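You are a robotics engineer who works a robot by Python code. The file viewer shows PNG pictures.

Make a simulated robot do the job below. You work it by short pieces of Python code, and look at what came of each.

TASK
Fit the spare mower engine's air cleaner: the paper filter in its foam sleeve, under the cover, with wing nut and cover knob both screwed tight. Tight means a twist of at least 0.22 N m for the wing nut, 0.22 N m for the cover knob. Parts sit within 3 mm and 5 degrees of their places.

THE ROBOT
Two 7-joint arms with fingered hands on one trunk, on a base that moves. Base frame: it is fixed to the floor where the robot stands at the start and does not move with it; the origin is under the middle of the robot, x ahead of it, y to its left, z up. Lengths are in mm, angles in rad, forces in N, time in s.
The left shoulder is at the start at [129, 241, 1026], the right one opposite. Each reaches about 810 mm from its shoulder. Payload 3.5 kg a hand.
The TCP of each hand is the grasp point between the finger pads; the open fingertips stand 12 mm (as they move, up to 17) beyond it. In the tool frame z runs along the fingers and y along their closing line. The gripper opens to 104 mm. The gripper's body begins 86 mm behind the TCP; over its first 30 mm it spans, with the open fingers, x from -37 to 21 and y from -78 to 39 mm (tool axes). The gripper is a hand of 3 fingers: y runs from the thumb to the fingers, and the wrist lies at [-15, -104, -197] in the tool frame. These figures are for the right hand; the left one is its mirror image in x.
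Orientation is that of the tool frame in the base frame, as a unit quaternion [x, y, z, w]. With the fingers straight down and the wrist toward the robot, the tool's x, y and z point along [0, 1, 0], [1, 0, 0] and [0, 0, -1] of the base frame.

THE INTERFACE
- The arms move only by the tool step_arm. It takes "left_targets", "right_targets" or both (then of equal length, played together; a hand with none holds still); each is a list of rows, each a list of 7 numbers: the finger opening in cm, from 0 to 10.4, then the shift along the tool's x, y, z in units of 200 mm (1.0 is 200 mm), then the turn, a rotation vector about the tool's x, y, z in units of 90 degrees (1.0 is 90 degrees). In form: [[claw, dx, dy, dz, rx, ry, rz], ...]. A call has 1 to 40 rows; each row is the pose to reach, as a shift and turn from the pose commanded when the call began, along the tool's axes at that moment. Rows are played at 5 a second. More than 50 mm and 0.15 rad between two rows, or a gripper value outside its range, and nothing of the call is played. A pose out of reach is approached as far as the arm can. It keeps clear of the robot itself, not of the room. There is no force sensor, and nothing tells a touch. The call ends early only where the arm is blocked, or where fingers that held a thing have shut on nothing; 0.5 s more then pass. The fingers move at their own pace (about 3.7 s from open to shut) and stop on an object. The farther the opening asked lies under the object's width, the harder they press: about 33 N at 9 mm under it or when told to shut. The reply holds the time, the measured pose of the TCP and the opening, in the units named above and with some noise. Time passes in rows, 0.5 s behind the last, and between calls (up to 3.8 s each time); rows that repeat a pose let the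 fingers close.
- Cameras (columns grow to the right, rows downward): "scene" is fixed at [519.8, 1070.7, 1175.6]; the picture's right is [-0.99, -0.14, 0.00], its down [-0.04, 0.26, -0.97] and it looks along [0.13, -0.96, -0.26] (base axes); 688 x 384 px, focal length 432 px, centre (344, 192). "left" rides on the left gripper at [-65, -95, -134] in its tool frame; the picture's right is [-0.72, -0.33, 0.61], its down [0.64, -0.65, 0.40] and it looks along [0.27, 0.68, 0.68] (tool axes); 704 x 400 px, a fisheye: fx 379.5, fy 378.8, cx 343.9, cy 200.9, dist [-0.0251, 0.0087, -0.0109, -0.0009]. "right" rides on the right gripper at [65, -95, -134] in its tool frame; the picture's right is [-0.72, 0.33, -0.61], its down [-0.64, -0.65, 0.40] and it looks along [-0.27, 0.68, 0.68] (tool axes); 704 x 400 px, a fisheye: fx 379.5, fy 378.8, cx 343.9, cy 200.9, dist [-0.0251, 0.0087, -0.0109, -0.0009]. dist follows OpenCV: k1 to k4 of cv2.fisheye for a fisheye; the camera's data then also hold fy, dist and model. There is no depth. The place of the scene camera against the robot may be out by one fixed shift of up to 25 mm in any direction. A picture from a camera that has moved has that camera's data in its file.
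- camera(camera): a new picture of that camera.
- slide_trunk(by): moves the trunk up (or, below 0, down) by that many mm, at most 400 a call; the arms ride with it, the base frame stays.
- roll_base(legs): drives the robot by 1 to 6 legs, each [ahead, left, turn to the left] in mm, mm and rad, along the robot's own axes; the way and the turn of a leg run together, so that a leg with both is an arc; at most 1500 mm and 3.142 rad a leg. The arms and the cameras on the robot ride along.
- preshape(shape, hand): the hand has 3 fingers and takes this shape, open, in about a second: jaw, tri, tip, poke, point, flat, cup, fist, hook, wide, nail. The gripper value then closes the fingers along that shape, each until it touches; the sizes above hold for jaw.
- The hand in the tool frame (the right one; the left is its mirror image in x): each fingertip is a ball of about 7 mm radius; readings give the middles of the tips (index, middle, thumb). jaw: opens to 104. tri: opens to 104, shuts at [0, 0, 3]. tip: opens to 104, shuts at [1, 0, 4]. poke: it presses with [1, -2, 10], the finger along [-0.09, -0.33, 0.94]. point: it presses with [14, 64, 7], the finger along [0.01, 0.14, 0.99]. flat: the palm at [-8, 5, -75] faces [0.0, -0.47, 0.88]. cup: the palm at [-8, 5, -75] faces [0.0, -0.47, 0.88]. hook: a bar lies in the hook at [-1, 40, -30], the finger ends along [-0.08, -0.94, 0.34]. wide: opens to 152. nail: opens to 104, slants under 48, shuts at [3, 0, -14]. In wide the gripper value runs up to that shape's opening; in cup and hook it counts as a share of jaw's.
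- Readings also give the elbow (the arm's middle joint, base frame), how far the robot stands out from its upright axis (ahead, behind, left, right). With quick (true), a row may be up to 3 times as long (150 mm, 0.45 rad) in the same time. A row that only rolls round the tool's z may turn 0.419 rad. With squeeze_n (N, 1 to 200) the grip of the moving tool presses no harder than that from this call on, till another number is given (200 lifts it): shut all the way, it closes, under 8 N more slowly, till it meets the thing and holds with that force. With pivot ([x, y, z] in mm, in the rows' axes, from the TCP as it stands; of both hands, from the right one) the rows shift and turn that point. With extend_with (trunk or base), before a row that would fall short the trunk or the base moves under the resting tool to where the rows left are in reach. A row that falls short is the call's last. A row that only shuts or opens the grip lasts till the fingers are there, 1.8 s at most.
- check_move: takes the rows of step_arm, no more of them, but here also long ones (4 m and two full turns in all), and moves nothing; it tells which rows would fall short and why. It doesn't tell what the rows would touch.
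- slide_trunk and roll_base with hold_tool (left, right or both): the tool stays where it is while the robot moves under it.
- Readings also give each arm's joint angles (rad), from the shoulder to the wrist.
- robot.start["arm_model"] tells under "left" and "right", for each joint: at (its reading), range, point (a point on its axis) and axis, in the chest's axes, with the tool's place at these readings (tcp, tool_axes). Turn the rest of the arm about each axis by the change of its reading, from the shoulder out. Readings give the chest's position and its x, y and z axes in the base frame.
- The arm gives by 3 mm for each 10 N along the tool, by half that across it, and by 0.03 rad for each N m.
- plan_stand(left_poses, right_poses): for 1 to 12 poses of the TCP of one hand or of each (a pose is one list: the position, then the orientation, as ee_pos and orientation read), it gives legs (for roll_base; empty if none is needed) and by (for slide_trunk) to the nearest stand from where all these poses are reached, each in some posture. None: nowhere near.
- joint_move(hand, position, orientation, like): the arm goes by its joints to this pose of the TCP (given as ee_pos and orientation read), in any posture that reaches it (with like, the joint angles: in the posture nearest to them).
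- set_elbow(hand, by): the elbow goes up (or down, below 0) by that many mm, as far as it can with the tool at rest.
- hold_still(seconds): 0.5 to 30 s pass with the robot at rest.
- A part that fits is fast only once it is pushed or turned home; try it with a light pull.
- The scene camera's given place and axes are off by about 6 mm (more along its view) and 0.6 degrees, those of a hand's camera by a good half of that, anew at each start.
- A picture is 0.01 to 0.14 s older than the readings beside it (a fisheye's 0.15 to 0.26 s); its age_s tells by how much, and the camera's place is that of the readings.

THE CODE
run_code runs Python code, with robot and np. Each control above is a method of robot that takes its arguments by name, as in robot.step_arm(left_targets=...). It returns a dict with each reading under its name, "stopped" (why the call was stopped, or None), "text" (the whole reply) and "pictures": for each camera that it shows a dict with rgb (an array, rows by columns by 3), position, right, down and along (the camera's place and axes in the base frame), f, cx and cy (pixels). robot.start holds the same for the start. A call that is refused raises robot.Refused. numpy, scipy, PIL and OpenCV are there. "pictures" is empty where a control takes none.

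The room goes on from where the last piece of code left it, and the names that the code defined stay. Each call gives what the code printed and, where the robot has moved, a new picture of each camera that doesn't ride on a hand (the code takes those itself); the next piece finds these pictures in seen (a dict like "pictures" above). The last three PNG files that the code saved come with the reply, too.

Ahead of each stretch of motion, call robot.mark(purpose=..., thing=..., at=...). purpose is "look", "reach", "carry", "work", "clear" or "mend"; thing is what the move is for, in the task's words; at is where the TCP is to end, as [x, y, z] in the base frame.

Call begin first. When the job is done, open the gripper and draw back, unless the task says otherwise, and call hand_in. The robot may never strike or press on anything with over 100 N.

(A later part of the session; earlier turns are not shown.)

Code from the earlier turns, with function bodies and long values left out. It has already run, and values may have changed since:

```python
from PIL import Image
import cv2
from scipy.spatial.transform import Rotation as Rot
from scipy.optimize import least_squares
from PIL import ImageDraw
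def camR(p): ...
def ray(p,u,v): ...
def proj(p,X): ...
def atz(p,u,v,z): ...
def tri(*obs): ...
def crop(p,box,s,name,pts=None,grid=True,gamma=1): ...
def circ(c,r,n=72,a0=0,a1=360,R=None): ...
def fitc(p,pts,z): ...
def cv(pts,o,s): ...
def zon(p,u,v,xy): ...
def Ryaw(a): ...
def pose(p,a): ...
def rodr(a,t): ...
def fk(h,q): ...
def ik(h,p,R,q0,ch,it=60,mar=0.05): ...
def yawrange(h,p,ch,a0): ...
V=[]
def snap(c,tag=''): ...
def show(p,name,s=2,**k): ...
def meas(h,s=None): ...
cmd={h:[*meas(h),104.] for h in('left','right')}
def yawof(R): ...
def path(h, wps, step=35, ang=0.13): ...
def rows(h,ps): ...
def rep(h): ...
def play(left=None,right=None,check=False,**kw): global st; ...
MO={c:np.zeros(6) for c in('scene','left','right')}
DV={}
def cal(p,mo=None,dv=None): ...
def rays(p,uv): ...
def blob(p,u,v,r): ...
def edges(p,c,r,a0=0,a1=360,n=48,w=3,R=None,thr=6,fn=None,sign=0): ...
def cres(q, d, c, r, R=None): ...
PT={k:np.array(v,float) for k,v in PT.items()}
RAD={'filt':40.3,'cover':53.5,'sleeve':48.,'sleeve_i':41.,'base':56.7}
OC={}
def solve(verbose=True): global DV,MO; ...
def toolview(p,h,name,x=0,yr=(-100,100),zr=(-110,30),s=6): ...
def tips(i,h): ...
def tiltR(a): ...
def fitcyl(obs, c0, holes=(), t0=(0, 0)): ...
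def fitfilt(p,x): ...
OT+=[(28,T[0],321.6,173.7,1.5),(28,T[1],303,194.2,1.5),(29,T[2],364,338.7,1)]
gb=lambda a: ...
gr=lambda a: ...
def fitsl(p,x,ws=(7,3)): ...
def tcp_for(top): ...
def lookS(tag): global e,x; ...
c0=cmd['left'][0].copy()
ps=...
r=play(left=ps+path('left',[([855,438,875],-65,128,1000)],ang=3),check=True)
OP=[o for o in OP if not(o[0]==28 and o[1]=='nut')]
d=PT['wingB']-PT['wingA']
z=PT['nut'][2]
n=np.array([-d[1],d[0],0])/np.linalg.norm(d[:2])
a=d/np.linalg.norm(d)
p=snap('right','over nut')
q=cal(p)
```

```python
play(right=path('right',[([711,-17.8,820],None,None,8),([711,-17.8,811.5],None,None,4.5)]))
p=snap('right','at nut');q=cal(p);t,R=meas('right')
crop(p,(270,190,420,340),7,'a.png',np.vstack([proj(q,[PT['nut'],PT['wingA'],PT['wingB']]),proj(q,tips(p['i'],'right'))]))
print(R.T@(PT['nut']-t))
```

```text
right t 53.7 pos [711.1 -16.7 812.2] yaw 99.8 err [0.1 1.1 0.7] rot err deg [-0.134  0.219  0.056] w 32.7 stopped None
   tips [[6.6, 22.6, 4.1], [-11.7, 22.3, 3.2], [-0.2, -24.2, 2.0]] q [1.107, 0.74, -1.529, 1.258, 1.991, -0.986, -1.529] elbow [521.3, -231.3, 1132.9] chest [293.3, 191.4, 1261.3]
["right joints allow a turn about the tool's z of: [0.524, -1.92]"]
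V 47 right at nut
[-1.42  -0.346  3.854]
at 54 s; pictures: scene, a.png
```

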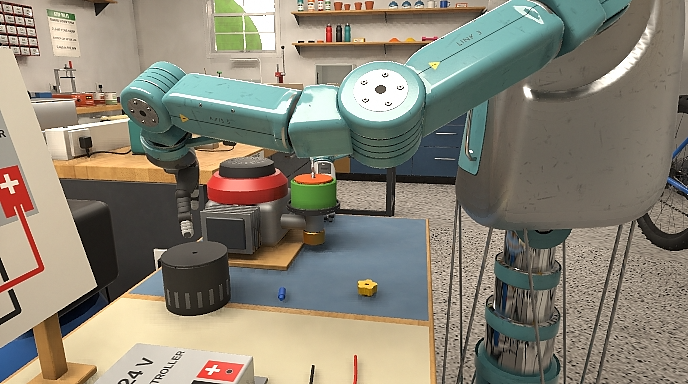

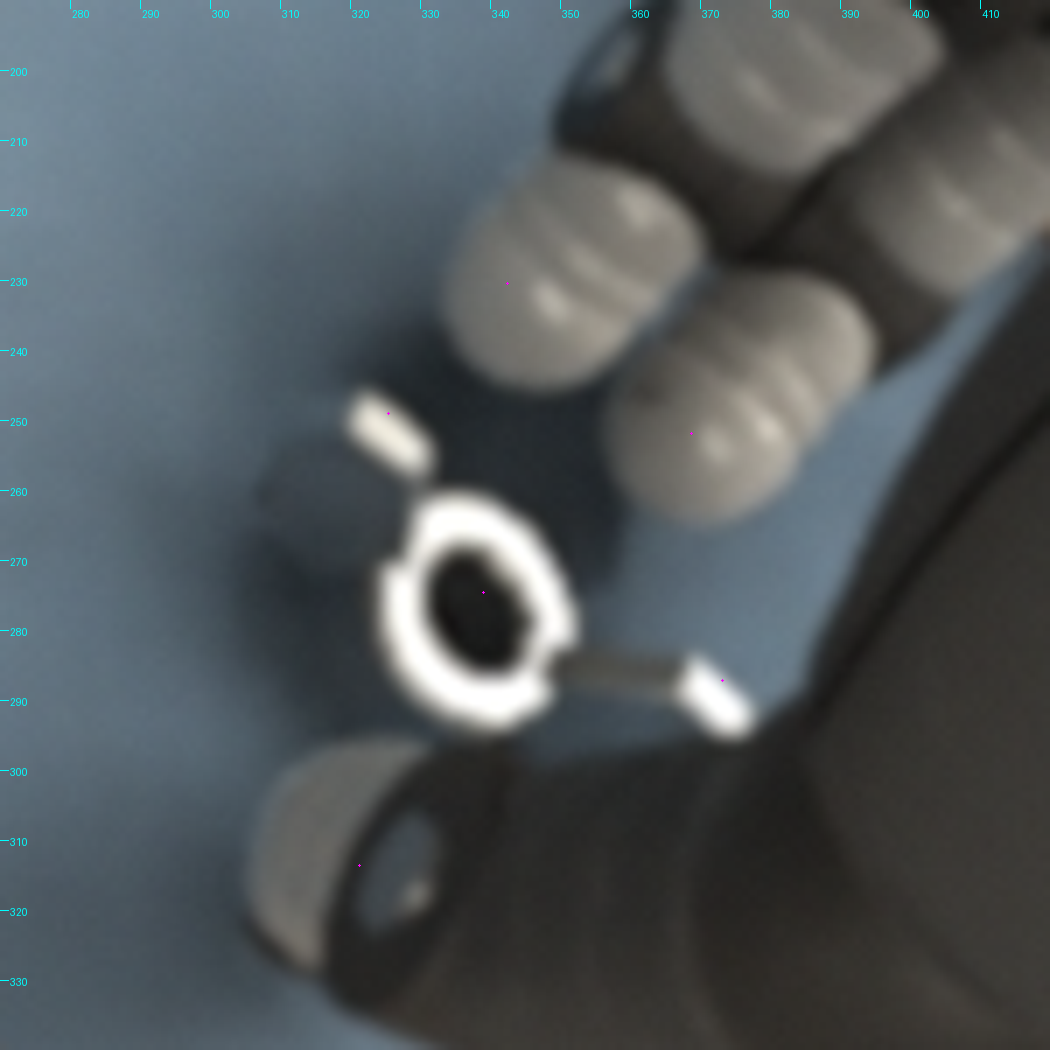

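```python
CT={'right':(np.array([65,-95,-134.]),None),'left':(np.array([-65,-95,-134.]),None)}
for h in CT:
    Rs=[];ts=[]
    for p in V:
        if p['cam']==h:
            t,R=meas(h,p['st']);Rs.append(R.T@camR(p));ts.append(R.T@(p['position']-t));print(h,p['i'],p['tag'],ts[-1].round(1),p['age_s'])
    CT[h]=(np.median(ts,axis=0),Rot.from_matrix(np.array(Rs)).mean().as_matrix());print(CT[h][0],np.mean(ts,axis=0))
r=robot.camera(camera='right');print(r.keys(),r['pictures']['right']['position'],V[-1]['position'])
```

```text
right 2 start [  64.8  -95.9 -133.3] 0.221
right 4 stand [  66.2  -95.1 -134.4] 0.228
right 5 over filter [  65.7  -94.9 -133.3] 0.237
right 8 filter gripped [  63.8  -94.4 -134.7] 0.226
right 11 over filter2 [  65.6  -95.1 -133.9] 0.215
right 13 grip filter2 [  66.2  -96.5 -134.3] 0.218
right 15 lift filter [  65.2  -94.6 -134.7] 0.213
right 17 filter over stud [  64.3  -94.1 -134.9] 0.218
right 19 filter near tip [  64.6  -94.2 -134.7] 0.226
right 21 stud through [  65.8  -92.9 -134.5] 0.237
right 23 filter seated [  63.9  -93.8 -134.8] 0.23
right 25 filter pressed [  66.   -94.8 -135.2] 0.226
right 26 wait over nut [  65.8  -93.1 -133.9] 0.228
right 35 sleeve over filter [  65.8  -93.1 -133.9] 0.211
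right 43 sleeve home [  65.8  -93.  -133.9] 0.219
right 45 over nut [  66.8  -96.  -133.5] 0.214
right 47 at nut [  64.4  -94.1 -134.2] 0.225
[  65.723  -94.442 -134.307] [  65.336  -94.462 -134.243]
left 1 start [ -64.8  -94.2 -133.3] 0.216
left 3 stand [ -66.5  -92.9 -133.2] 0.223
left 6 stand2 [ -66.6  -93.  -133.1] 0.199
left 10 after miss [ -66.6  -93.  -133.2] 0.221
left 28 over sleeve [ -64.   -94.3 -134.5] 0.209
left 30 grip sleeve [ -64.9  -94.2 -134.6] 0.22
left 32 grip sleeve [ -63.4  -95.6 -134.7] 0.215
left 33 lift sleeve [ -65.9  -94.3 -134.4] 0.21
left 34 sleeve over filter [ -64.5  -94.6 -132.6] 0.206
left 37 sleeve start [ -64.6  -94.1 -135. ] 0.232
left 39 sleeve down [ -64.   -95.3 -133.7] 0.219
left 41 sleeve home [ -65.3  -94.5 -134.4] 0.215
left 44 wait over cover [ -65.6  -94.4 -132.9] 0.216
[ -64.917  -94.307 -133.74 ] [ -65.131  -94.198 -133.834]
dict_keys(['stopped', 'text', 'taken', 'pictures']) [ 664.1 -120.   946.8] [ 664.1 -120.   946.8]
at 54 s; pictures: none, as the robot has not moved
```

```python
CT['right']=(np.array([65.2,-94.6,-134.0]),CT['right'][1]);CT['left']=(np.array([-65.2,-94.6,-134.0]),CT['left'][1])
def fuse(p):
    h=p['cam']
    if h in CT and 'raw' not in p:
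        p['raw']=p['position'];t,R=meas(h,p['st']);p['position']=(p['raw']+t+R@CT[h][0])/2
    return p
def toolof(p):
    h=p['cam'];u,_,vt=np.linalg.svd(camR(p));R=u@vt@CT[h][1].T;return p['position']-R@CT[h][0],R
old=list(OT);OT=[]
for p in V: fuse(p)
for i,X,u,v,s in old:
    h=V[i]['cam']
    if h in CT:
        t,R=meas(h,V[i]['st']);t2,R2=toolof(V[i]);X=t2+R2@R.T@(X-t)
    OT.append((i,X,u,v,s))
snap0=snap
def snap(c,tag=''): return fuse(snap0(c,tag))
def tips(i,h):
    p,R=toolof(V[i]) if V[i]['cam']==h else meas(h,V[i]['st']);return p+np.array(V[i]['st'][h+'_fingertips'])@R.T
T=tips(47,'right');OT+=[(47,T[0],346.7,232.5,1.5),(47,T[1],369.5,252,1.5)]
OP+=[(45,'nut',311.6,288.8,.7),(47,'nut',338.2,277.3,.7)]
solve(False);print(MO['right'],PT['nut'],DV[47])
q=cal(V[47]);t,R=toolof(V[47]);t=t+camR(V[47])@DV[47][3:];print('nut in tool',R.T@(PT['nut']-t),proj(cal(V[47],dv={}),T))
play(right=path('right',[([711,-18.2,810.5],None,0),(None,None,0),(None,None,0)]),squeeze_n=6)
p=snap('right','grip nut');q=cal(p)
crop(p,(270,190,420,340),7,'a.png',np.vstack([proj(q,[PT['nut'],PT['wingA'],PT['wingB']]),proj(q,tips(p['i'],'right'))]))
```

```text
[ 0.    -0.002  0.003 -4.538  1.631 -2.506] [712.715 -17.576 807.842] [ 0.     0.    -0.     0.125 -0.167  0.033]
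nut in tool [-0.824 -1.717  4.776] [[344.681 231.026]
 [370.844 252.287]
 [324.159 313.625]]
right t 54.8 pos [711.7 -16.2 813.1] yaw 99.8 err [0.7 2.  2.6] rot err deg [-0.124  0.105  0.056] w 9.6 stopped None
   tips [[6.6, 11.6, 5.3], [-10.7, 10.0, 4.1], [-0.4, -16.3, 4.0]] q [1.107, 0.74, -1.527, 1.257, 1.993, -0.988, -1.531] elbow [523.4, -232.4, 1133.7] chest [293.1, 191.6, 1261.4]
["right joints allow a turn about the tool's z of: [0.524, -1.92]"]
V 48 right grip nut
at 55 s; pictures: scene, a.png
```

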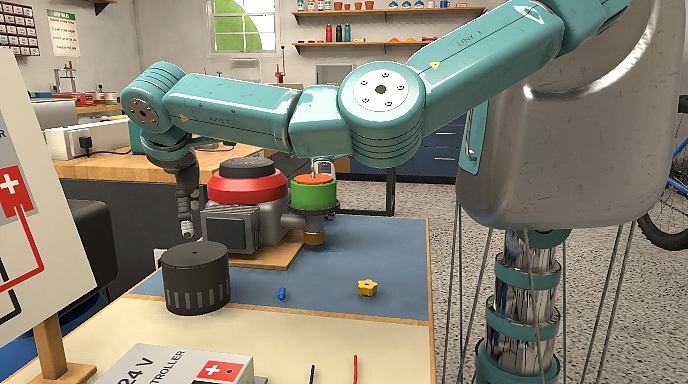

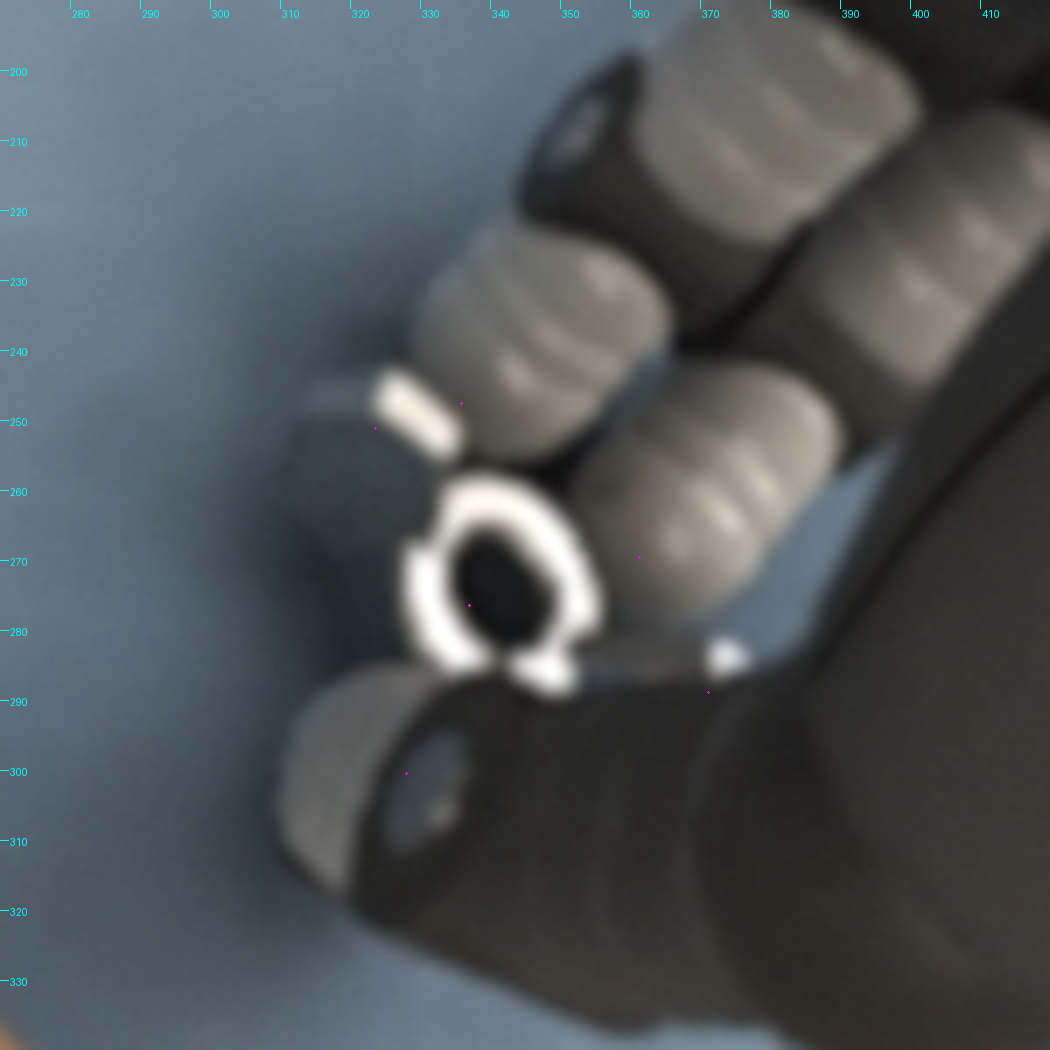

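```python
robot.mark(purpose='carry',thing='wing nut',at=[706,190,982])
play(right=path('right',[([711,-18,836],None,None,8)]),squeeze_n=10)
p=snap('right','lift nut');q=cal(p)
crop(p,(290,220,400,320),10,'a.png',np.vstack([proj(q,tips(p['i'],'right'))]))
```

```text
right t 56.1 pos [711.  -18.7 835.3] yaw 99.8 err [ 0.  -0.7 -0.7] rot err deg [-0.124  0.105  0.056] w 0.1 stopped None
   tips [[6.0, 5.1, 4.2], [-10.8, 4.0, 4.0], [-0.6, -6.8, 2.9]] q [1.141, 0.782, -1.518, 1.335, 1.976, -1.007, -1.468] elbow [519.8, -240.2, 1145.2] chest [293.3, 191.4, 1261.3]
["right joints allow a turn about the tool's z of: [0.698, -1.92]"]
V 49 right lift nut
at 56 s; pictures: scene, a.png
```

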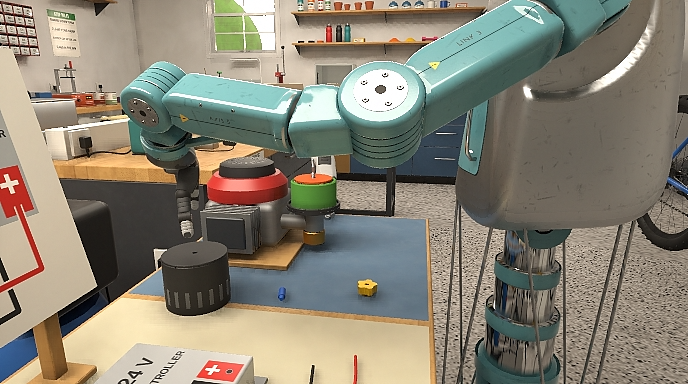

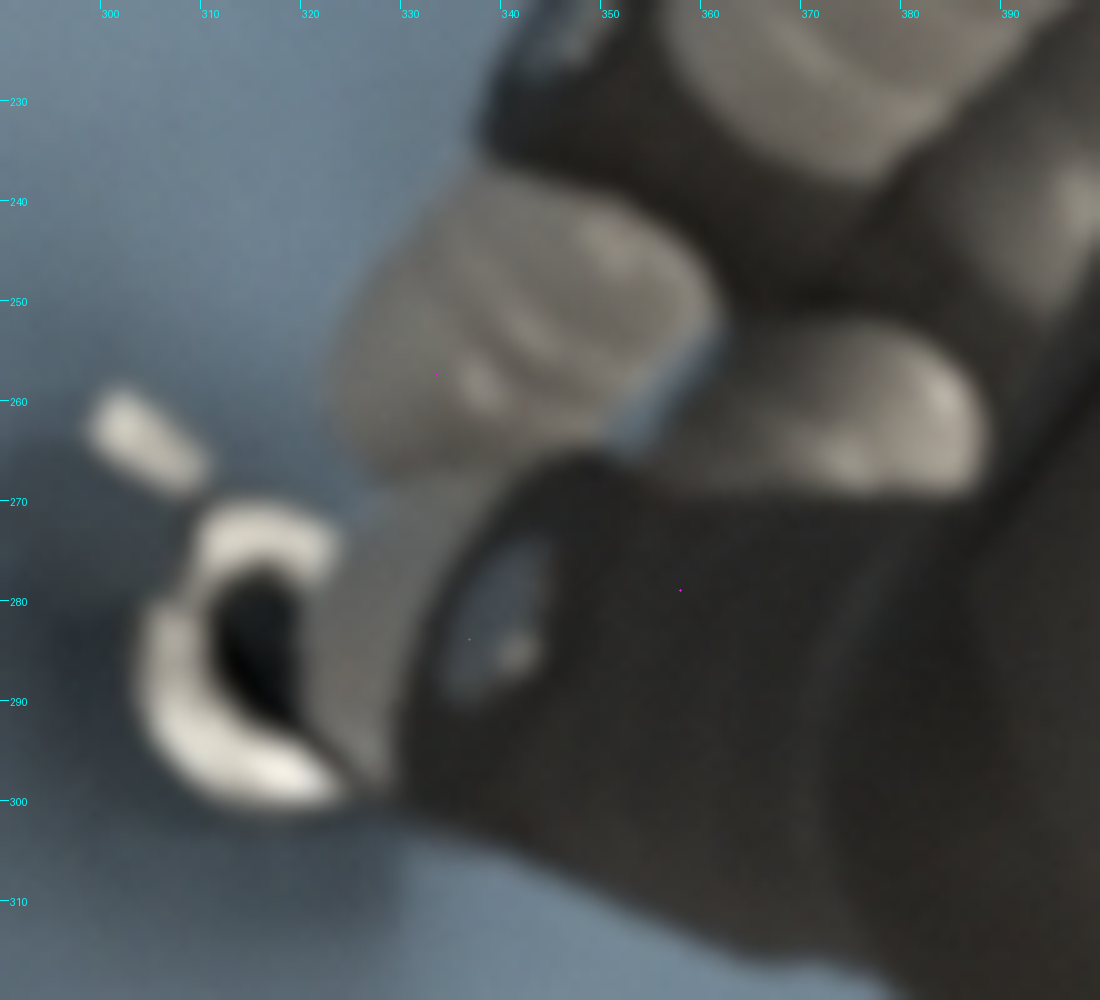

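```python
robot.mark(purpose='mend',thing='wing nut',at=[727,-14,816])
st=robot.preshape(shape='tip',hand='right');rep('right');cmd['right'][2]=104
p=snap('right','tip open');q=cal(p);show(p,'b.png')
u=blob(p,316.3,285,10);print(u,atz(q,*u,PT['nut'][2]),PT['nut'],atz(cal(V[49]),316.3,285,PT['nut'][2]))
crop(p,(270,230,380,330),10,'a.png',np.vstack([proj(q,[PT['nut'],PT['wingA'],PT['wingB']])]))
```

```text
right t 57.0 pos [711.  -18.5 835.1] yaw 99.8 err [ 0.  -0.5 -0.9] rot err deg [-0.124  0.105  0.056] w 95.0 stopped None
   tips [[1.2, 50.1, 5.0], [-9.5, -5.4, -45.4], [0.2, -55.0, 3.3]] q [1.141, 0.78, -1.518, 1.333, 1.976, -1.007, -1.47] elbow [519.8, -240.2, 1145.2] chest [293.3, 191.4, 1261.3]
V 50 right tip open
(np.float64(317.3021140492485), np.float64(286.2559906084581)) [713.922 -16.919 807.842] [712.715 -17.576 807.842] [713.135 -16.915 807.842]
at 57 s; pictures: scene, b.png, a.png
```

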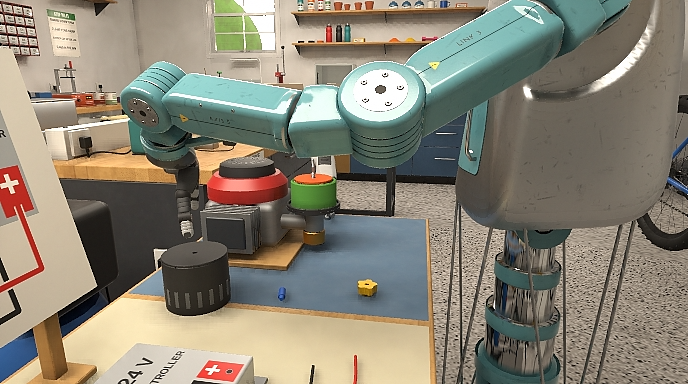

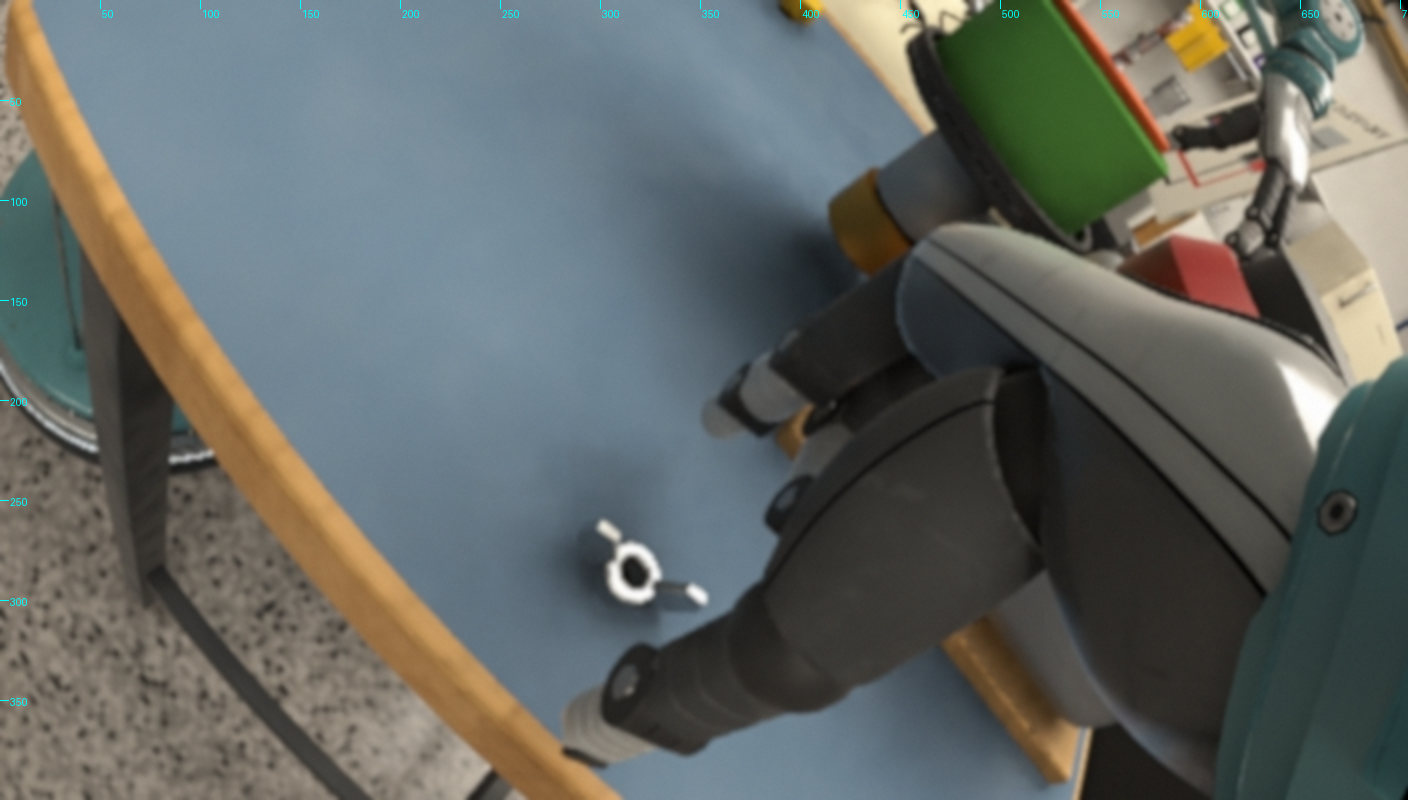

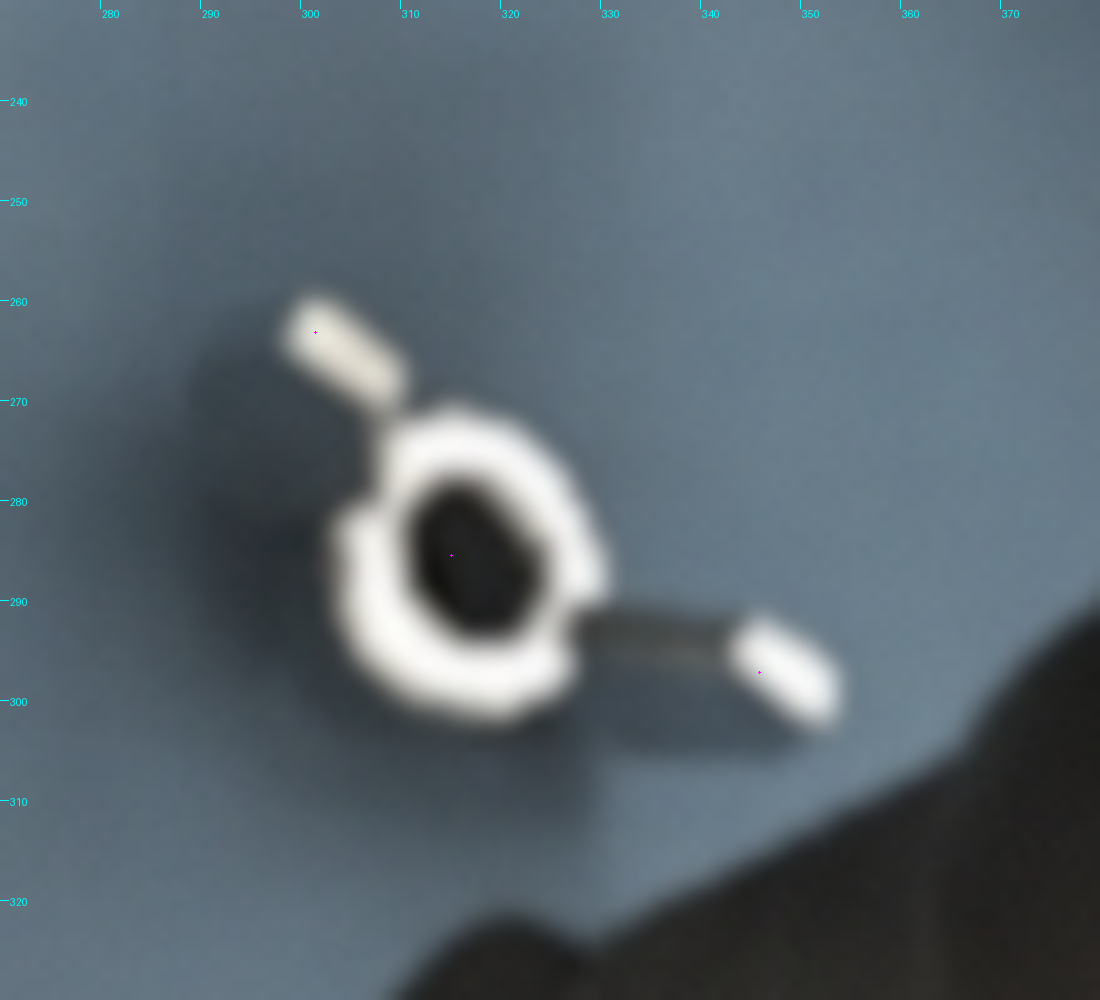

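```python
q=cal(V[50]);zn=PT['nut'][2];nc=atz(q,317.2,286.0,zn);A=atz(q,304.5,265.3,zn+9.4);B=atz(q,348.6,297.3,zn+9.4);d=(B-A)/np.linalg.norm(B-A);print(nc,A,B,(A+B)/2,np.degrees(np.arctan2(d[1],d[0])))
def planeview(p,o,a,b,name,ar=(-28,28),br=(-24,4),s=20):
    q=cal(p);bb,aa=np.mgrid[br[0]:br[1]:1/s,ar[0]:ar[1]:1/s];uv=proj(q,o+aa.reshape(-1,1)*a+bb.reshape(-1,1)*b)
    im=cv2.remap(p['rgb'],(uv[:,0]-.5).reshape(aa.shape).astype('f4'),(uv[:,1]-.5).reshape(aa.shape).astype('f4'),cv2.INTER_CUBIC)
    im=Image.fromarray((255*(im/255.)**.7).astype('u1'));dr=ImageDraw.Draw(im)
    for y in range(-100,100,5):
        dr.text(((y-ar[0])*s,0),str(y),fill='red')
        for z in range(-100,100,5):
            dr.ellipse([(y-ar[0])*s-1,(z-br[0])*s-1,(y-ar[0])*s+1,(z-br[0])*s+1],fill='red');dr.text((0,(z-br[0])*s),str(z),fill='red')
    im.save(name)
n=np.array([-d[1],d[0],0])
planeview(V[50],np.r_[nc[:2],800]-1.5*n,d,np.array([0,0,-1.]),'a.png');planeview(V[41],np.r_[PT['nut'][:2],800]+1.5*n,d,np.array([0,0,-1.]),'b.png');planeview(V[30],np.r_[PT['nut'][:2],800]+1.5*n,d,np.array([0,0,-1.]),'c.png')
```

```text
[713.793 -16.851 807.842] [699.013 -20.102 817.242] [728.39  -14.169 817.242] [713.702 -17.135 817.242] 11.417771482377987
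at 57 s; pictures: a.png, b.png, c.png
```

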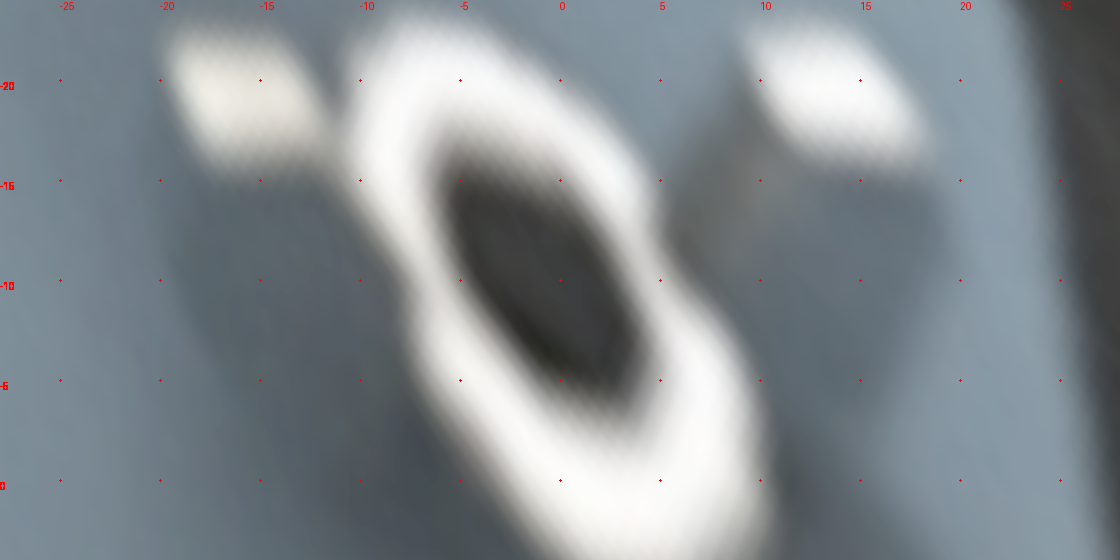

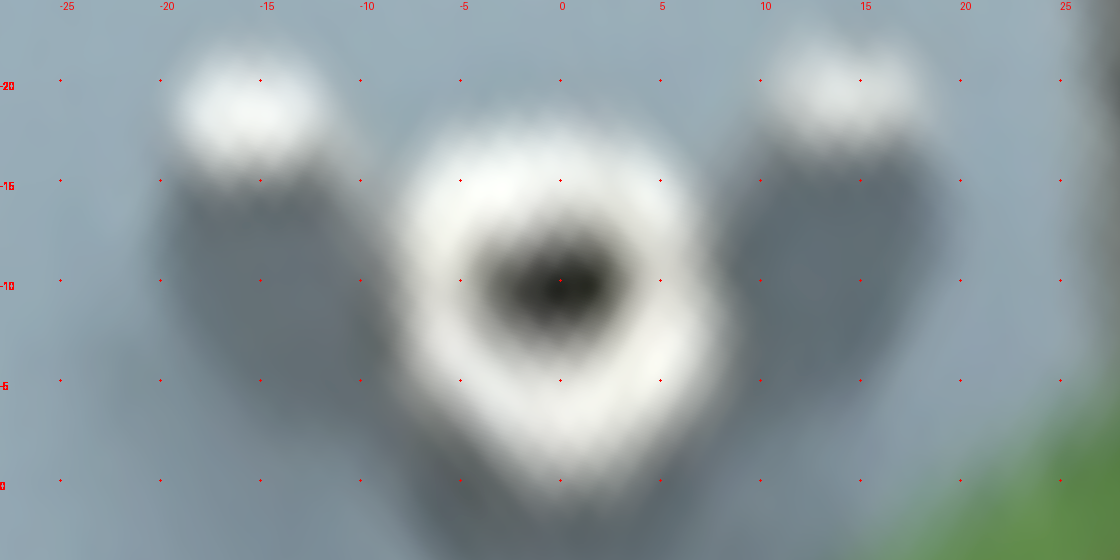

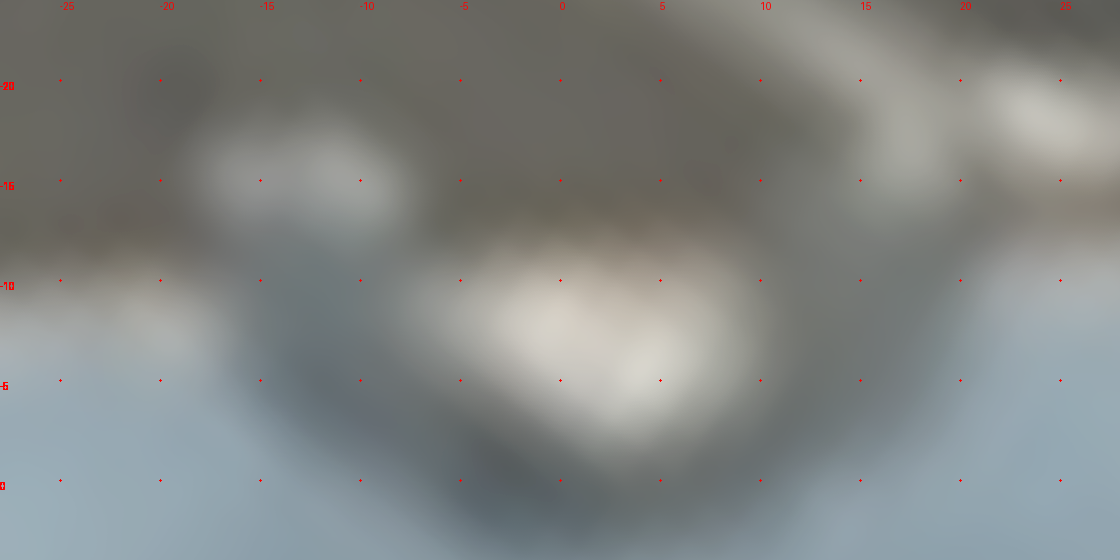

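```python
robot.mark(purpose='reach',thing='wing nut',at=[728,-13.5,815])
play(right=path('right',[([728,-13.8,832],101.4,22,4.5),([728,-13.8,814.8],101.4,22,4.5)]))
p=snap('right','at wing');q=cal(p);t,R=toolof(p)
u=blob(p,*proj(q,nc)[0],11);print(u,proj(q,nc),'nut in tool',R.T@(atz(q,*u,zn)-t),R.T@(nc-t))
crop(p,(270,190,420,340),7,'a.png',np.vstack([proj(q,[nc,A,B]),proj(q,tips(p['i'],'right'))]))
```

```text
right t 59.4 pos [727.1 -13.  815.4] yaw 101.1 err [-0.9  0.8  0.6] rot err deg [-0.011  0.114 -0.264] w 21.3 stopped None
   tips [[0.0, 17.0, 4.0], [-8.8, -4.6, -47.4], [0.1, -18.8, 2.9]] q [1.114, 0.679, -1.494, 1.159, 1.993, -1.052, -1.573] elbow [529.3, -215.0, 1130.1] chest [293.3, 191.4, 1261.3]
["right joints allow a turn about the tool's z of: [0.698, -1.745]"]
V 51 right at wing
(np.float64(311.7374094311507), np.float64(259.76908685441725)) [[312.752 258.576]] nut in tool [14.348 -1.81   7.221] [14.163 -0.91   7.22 ]
at 59 s; pictures: scene, a.png
```

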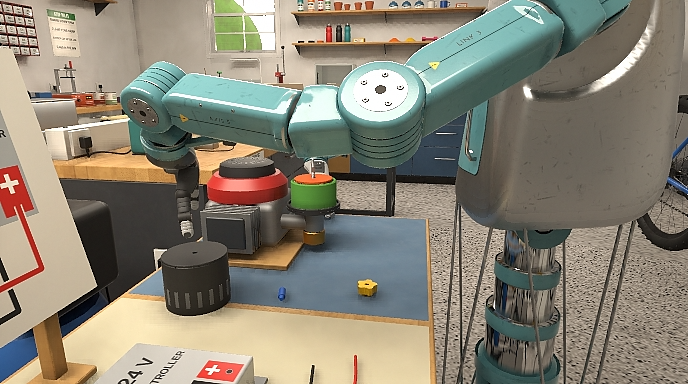

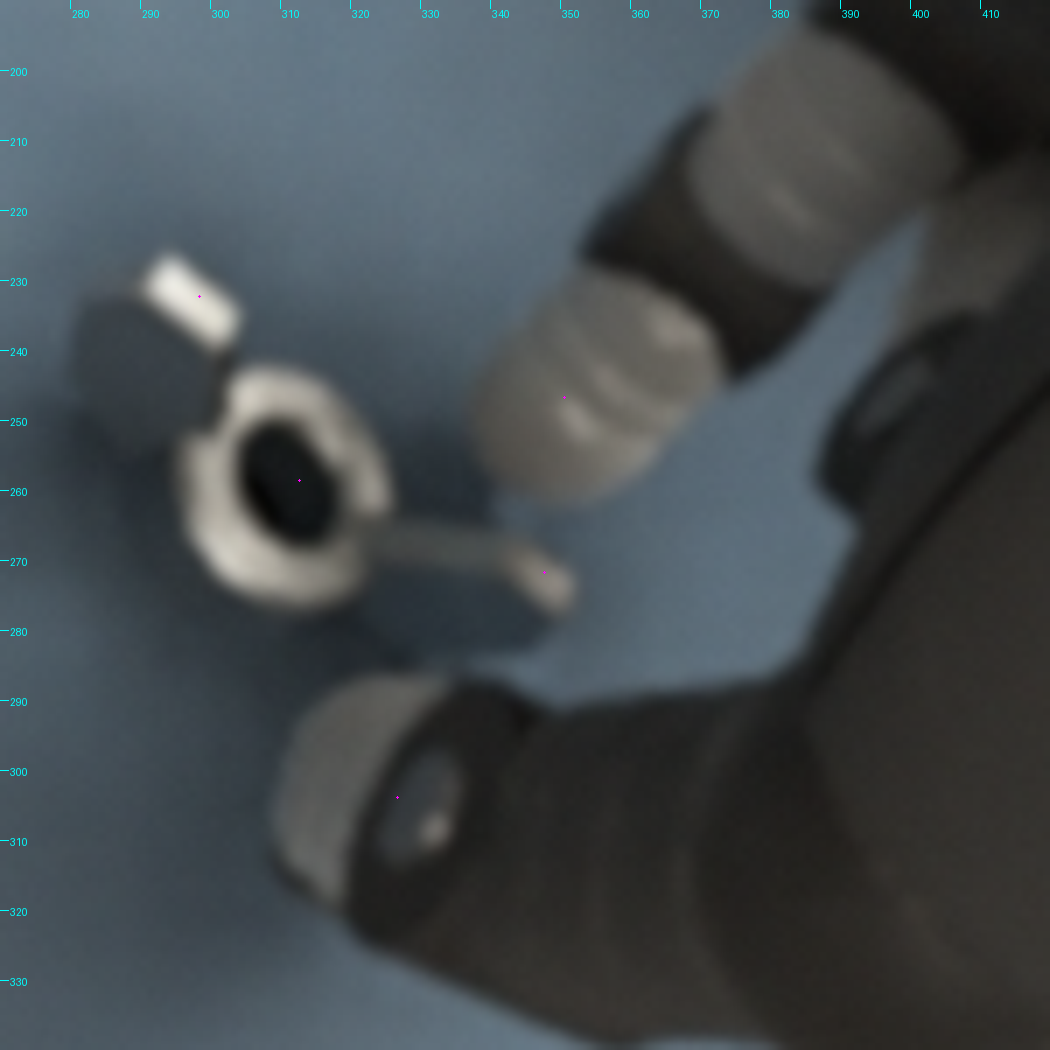

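```python
play(right=path('right',[([728,-14.2,814.2],None,0),(None,None,0),(None,None,0)]),squeeze_n=14)
p=snap('right','pinch wing');q=cal(p);t,R=toolof(p)
crop(p,(270,190,420,340),7,'a.png',np.vstack([proj(q,[nc,A,B]),proj(q,tips(p['i'],'right'))]))
```

```text
right t 61.1 pos [727.5 -14.4 815.2] yaw 101.1 err [-0.5 -0.2  1. ] rot err deg [-0.011  0.114 -0.264] w 0.9 stopped None
   tips [[1.9, 3.0, 4.6], [-8.6, -3.2, -51.9], [-0.6, -9.4, 2.0]] q [1.114, 0.679, -1.492, 1.157, 1.993, -1.052, -1.574] elbow [530.8, -217.7, 1130.8] chest [293.3, 191.4, 1261.3]
["right joints allow a turn about the tool's z of: [0.698, -1.745]"]
V 52 right pinch wing
at 61 s; pictures: scene, a.png
```

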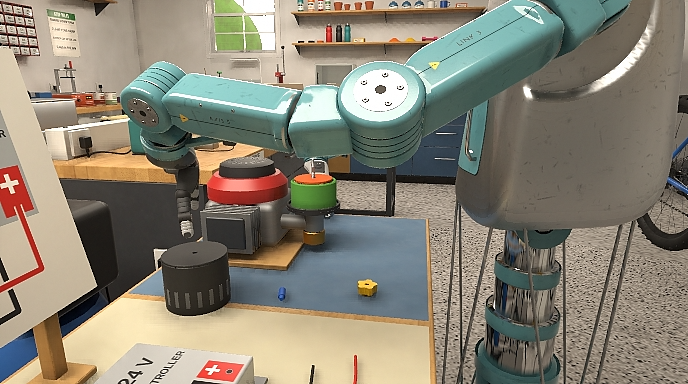

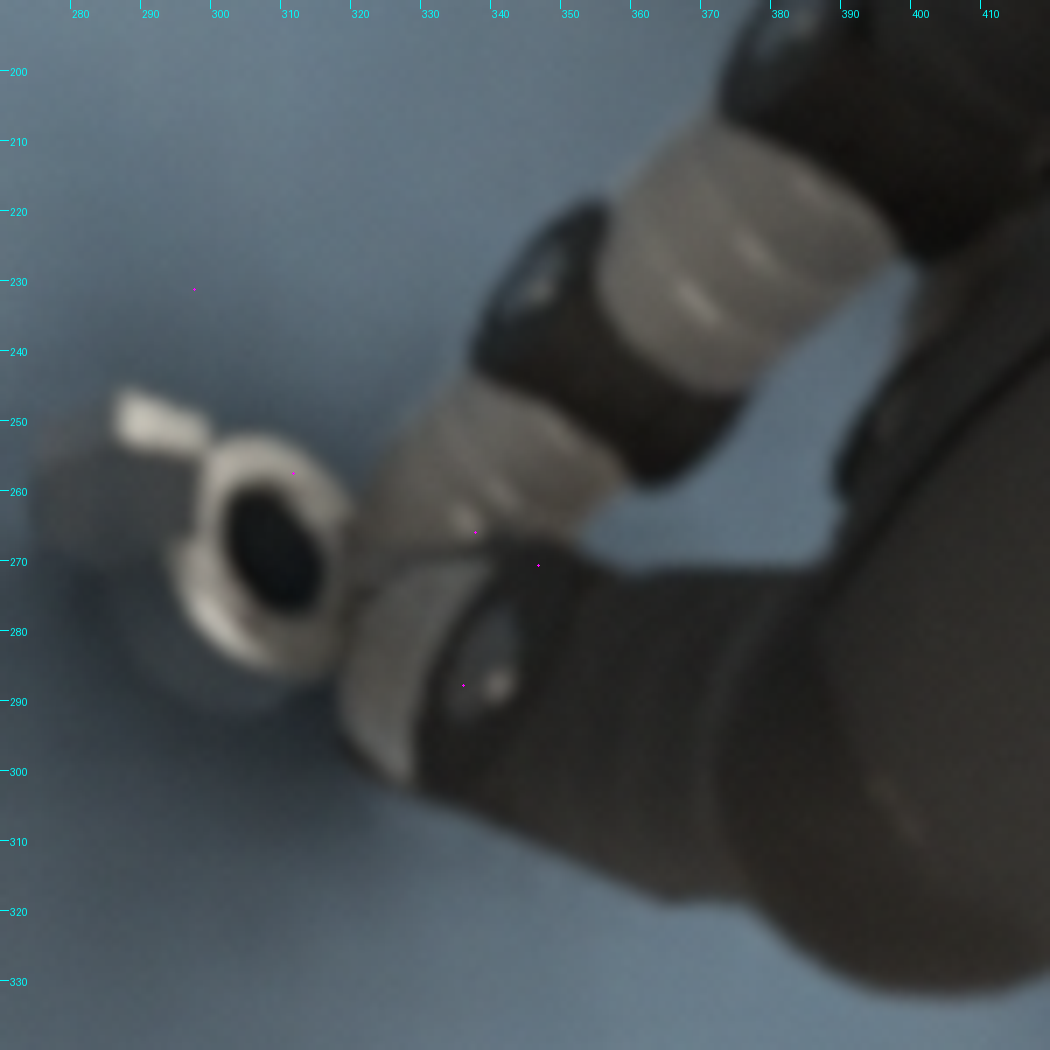

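```python
robot.mark(purpose='carry',thing='wing nut',at=[720,195,982])
play(right=path('right',[([728,-14.2,836],None,None,7.5)]))
p=snap('right','lift wing');q=cal(p);t,R=toolof(p)
crop(p,(262,228,352,308),12,'a.png',gamma=.7);crop(V[51],(272,218,362,298),12,'b.png',gamma=.7);crop(snap('scene'),(300,180,360,230),12,'c.png')
```

```text
right t 62.3 pos [728.3 -12.6 836.3] yaw 101.1 err [0.3 1.6 0.3] rot err deg [ 0.     0.    -0.264] w 0.9 stopped None
   tips [[1.9, 3.0, 4.6], [-8.9, -2.2, -59.1], [-0.6, -9.4, 2.0]] q [1.159, 0.714, -1.52, 1.225, 2.004, -1.052, -1.527] elbow [530.4, -221.9, 1146.9] chest [292.9, 193.2, 1263.2]
["right joints allow a turn about the tool's z of: [0.698, -1.745]"]
V 53 right lift wing
V 54 scene
at 62 s; pictures: scene, a.png, b.png, c.png
```

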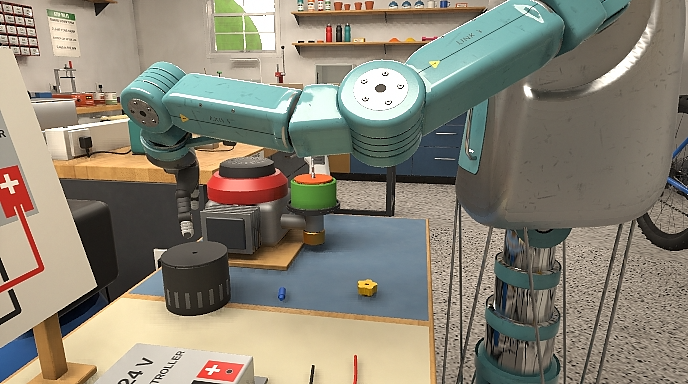

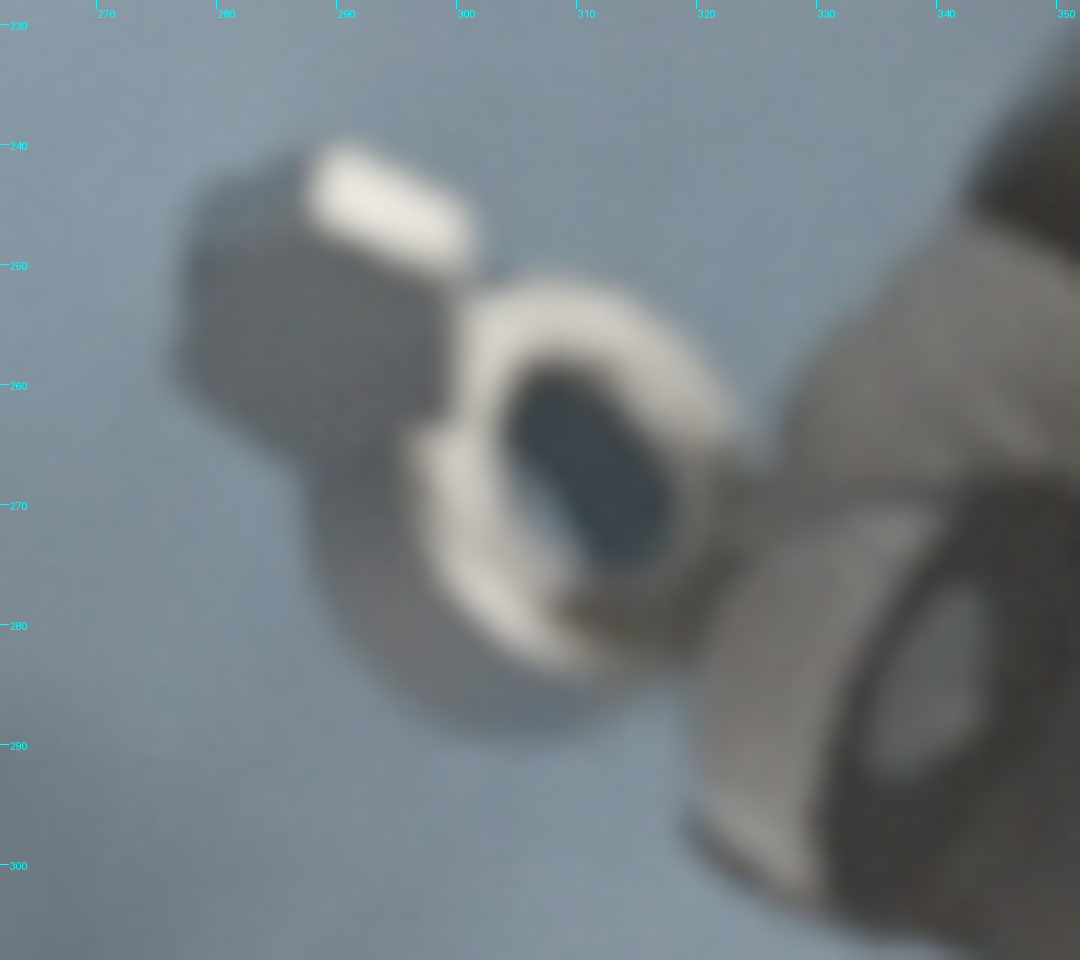

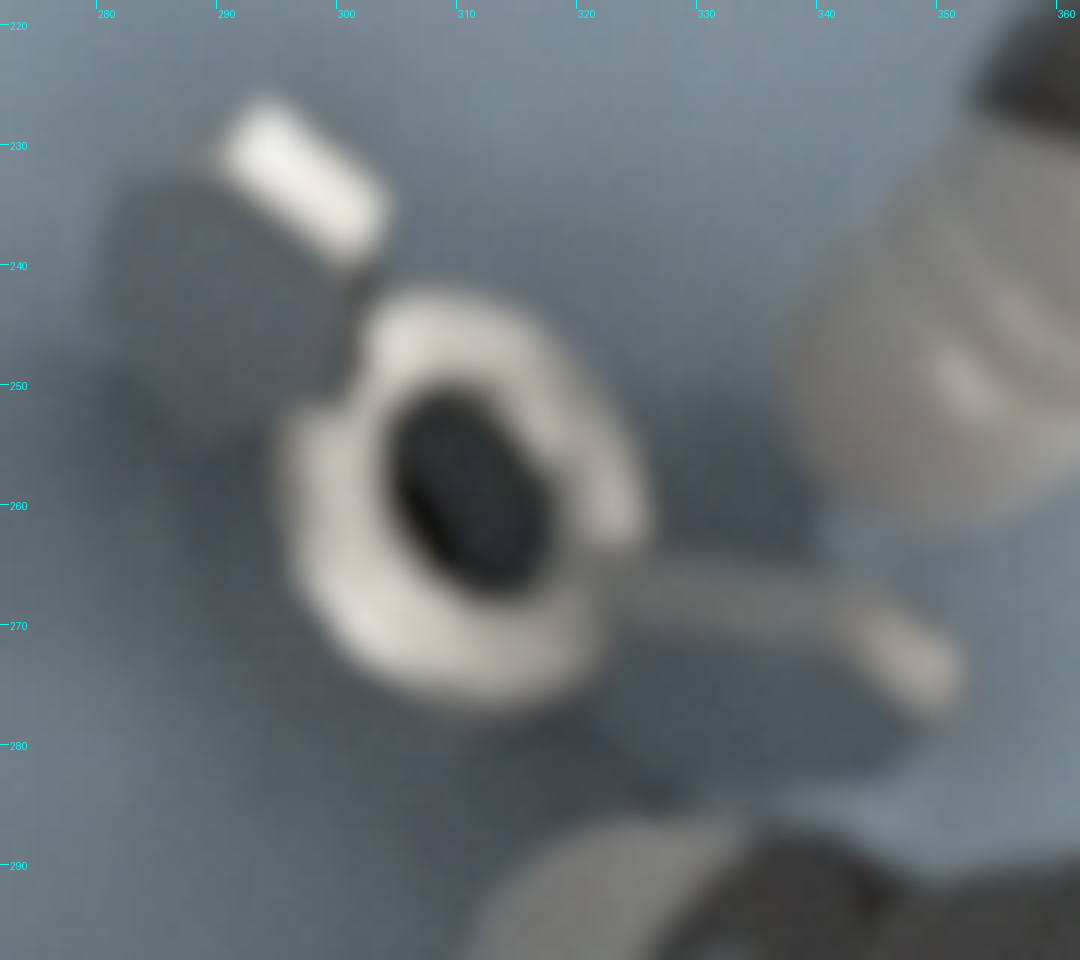

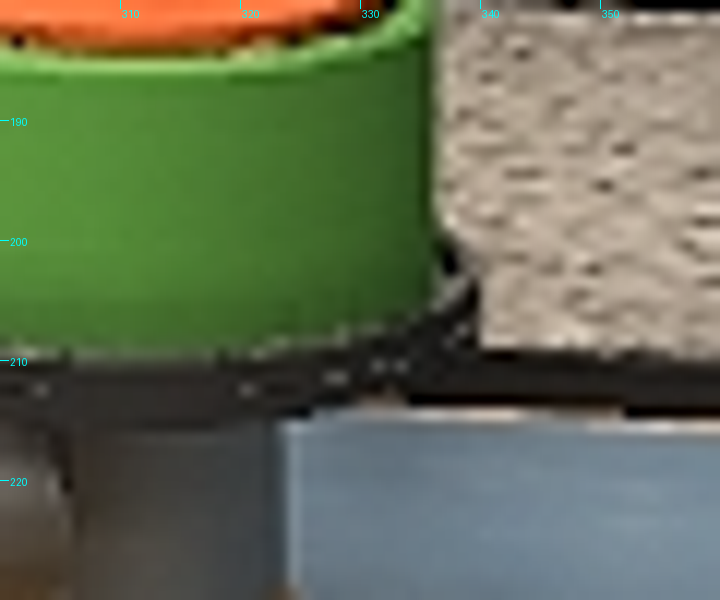

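```python
q=cal(V[51]);n0=atz(q,*cv([(470,493)],(272,218),12)[0],zn);Rn0=np.c_[-d,-n,[0,0,1.]]  # x toward wing A, y toward camera side, z up
def onpl(q,uv,o,nn):
    c,dd=ray(q,*uv);return c+dd*((o-c)@nn)/(dd@nn)
f51=cv([(243,125),(372,240),(118,182),(100,320),(350,410)],(272,218),12)
NM=[np.zeros(3)]+[Rn0.T@(onpl(q,uv,n0+Rn0[:,1]*o,n)-n0) for uv,o in zip(f51,(0,0,1.8,1.8,1.8))];NM=np.array(NM);print(NM)
lum=lambda a:a.sum(2)
eh=edges(V[51],n0,4.2,w=3,n=24,fn=lum,sign=1);eo=edges(V[51],n0-[0,0,.7],8.3,w=3,n=36,fn=lum,sign=-1,thr=25);print(fitc(q,eh,zn),fitc(q,eo,zn-.7),n0)
def nutpose(p,uv,x0,cir=(),pinch=None):
    q=cal(p);t,R=toolof(p);R0=np.diag([1.,-1,-1]);C=[(rays(p,e),dz,r) for e,dz,r in cir]
    def un(x): return t+R@x[:3],R@Rot.from_rotvec(x[3:]).as_matrix()@R0
    def f(x):
        c,Rn=un(x);o=[((proj(q,c+NM@Rn.T)-uv)/np.array([.4,.5,.5,1.2,1.2,.8])[:,None]).ravel()]
        o+=[cres(q,dd,c+Rn[:,2]*dz,r,Rn)/.7 for dd,dz,r in C]
        if pinch is not None: o.append((Rn.T@(t+R@pinch-c)-[-13.7,0,3.5])/[1,.6,1.2])
        return np.concatenate(o)
    s=least_squares(f,x0,x_scale=[1,1,1,.05,.05,.05]);sd=np.sqrt(np.diag(np.linalg.inv(s.jac.T@s.jac)));c,Rn=un(s.x)
    print('nut in tool',s.x[:3],np.degrees(s.x[3:]),'+-',sd[:3],np.degrees(sd[3:]),'rms %.2f'%np.sqrt(np.mean(s.fun**2)),'axis world',Rn[:,2],'at',c);return s.x,c,Rn
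p=V[53];uv=np.array(cv([(590,475),(325,170),(470,245),(188,255),(168,385),(448,425)],(262,228),12))
hole=np.array(cv([(503,430),(555,360),(615,390),(680,520),(630,585),(535,520)],(262,228),12));top=np.array(cv([(555,275),(650,305),(735,405),(415,490),(455,600),(560,670)],(262,228),12));bot=np.array(cv([(305,540),(350,655),(430,728),(520,748),(600,730)],(262,228),12))
pin=np.array([.8,-3.1,3.4])
for rb in (None,9.0,9.5):
    xn,c,Rn=nutpose(p,uv,np.r_[13,-6,7,0,0,-.2],[(hole,0,4.2),(top,-.7,8.3)]+([(bot,-7.8,rb)] if rb else []),pin)
q=cal(p);crop(p,(262,228,352,308),12,'a.png',np.vstack([proj(q,c+NM@Rn.T),proj(q,circ(c,4.2,24,R=Rn)),proj(q,circ(c-.7*Rn[:,2],8.3,36,R=Rn)),proj(q,circ(c-7.8*Rn[:,2],9.5,36,R=Rn))]),gamma=.7)
q=cal(V[51]);crop(V[51],(272,218,362,298),12,'b.png',np.vstack([proj(q,circ(n0-[0,0,7.8],9.5,36)),eh,eo]),gamma=.5)
```

```text
[[ 0.     0.     0.   ]
 [17.916 -0.     9.43 ]
 [11.326 -0.     8.944]
 [19.542  1.8    4.171]
 [15.357  1.8   -3.86 ]
 [ 6.631  1.8    1.982]]
(array([713.38 , -17.792]), np.float64(4.29), np.float64(0.31)) (array([713.626, -17.597]), np.float64(8.15), np.float64(0.54)) [713.363 -17.746 807.842]
nut in tool [13.462 -6.25   5.735] [  4.029  -1.634 -12.151] +- [0.354 0.539 0.816] [1.475 0.815 1.201] rms 0.97 axis world [-0.046  0.06   0.997] at [715.223 -21.102 830.426]
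nut in tool [13.291 -5.981  6.081] [  3.431  -1.866 -11.727] +- [0.325 0.485 0.761] [1.295 0.732 1.153] rms 0.93 axis world [-0.047  0.049  0.998] at [715.337 -20.805 830.079]
nut in tool [13.013 -5.414  6.8  ] [  1.832  -1.961 -10.977] +- [0.326 0.487 0.765] [1.308 0.743 1.15 ] rms 1.09 axis world [-0.04   0.022  0.999] at [715.498 -20.196 829.359]
at 62 s; pictures: a.png, b.png
```

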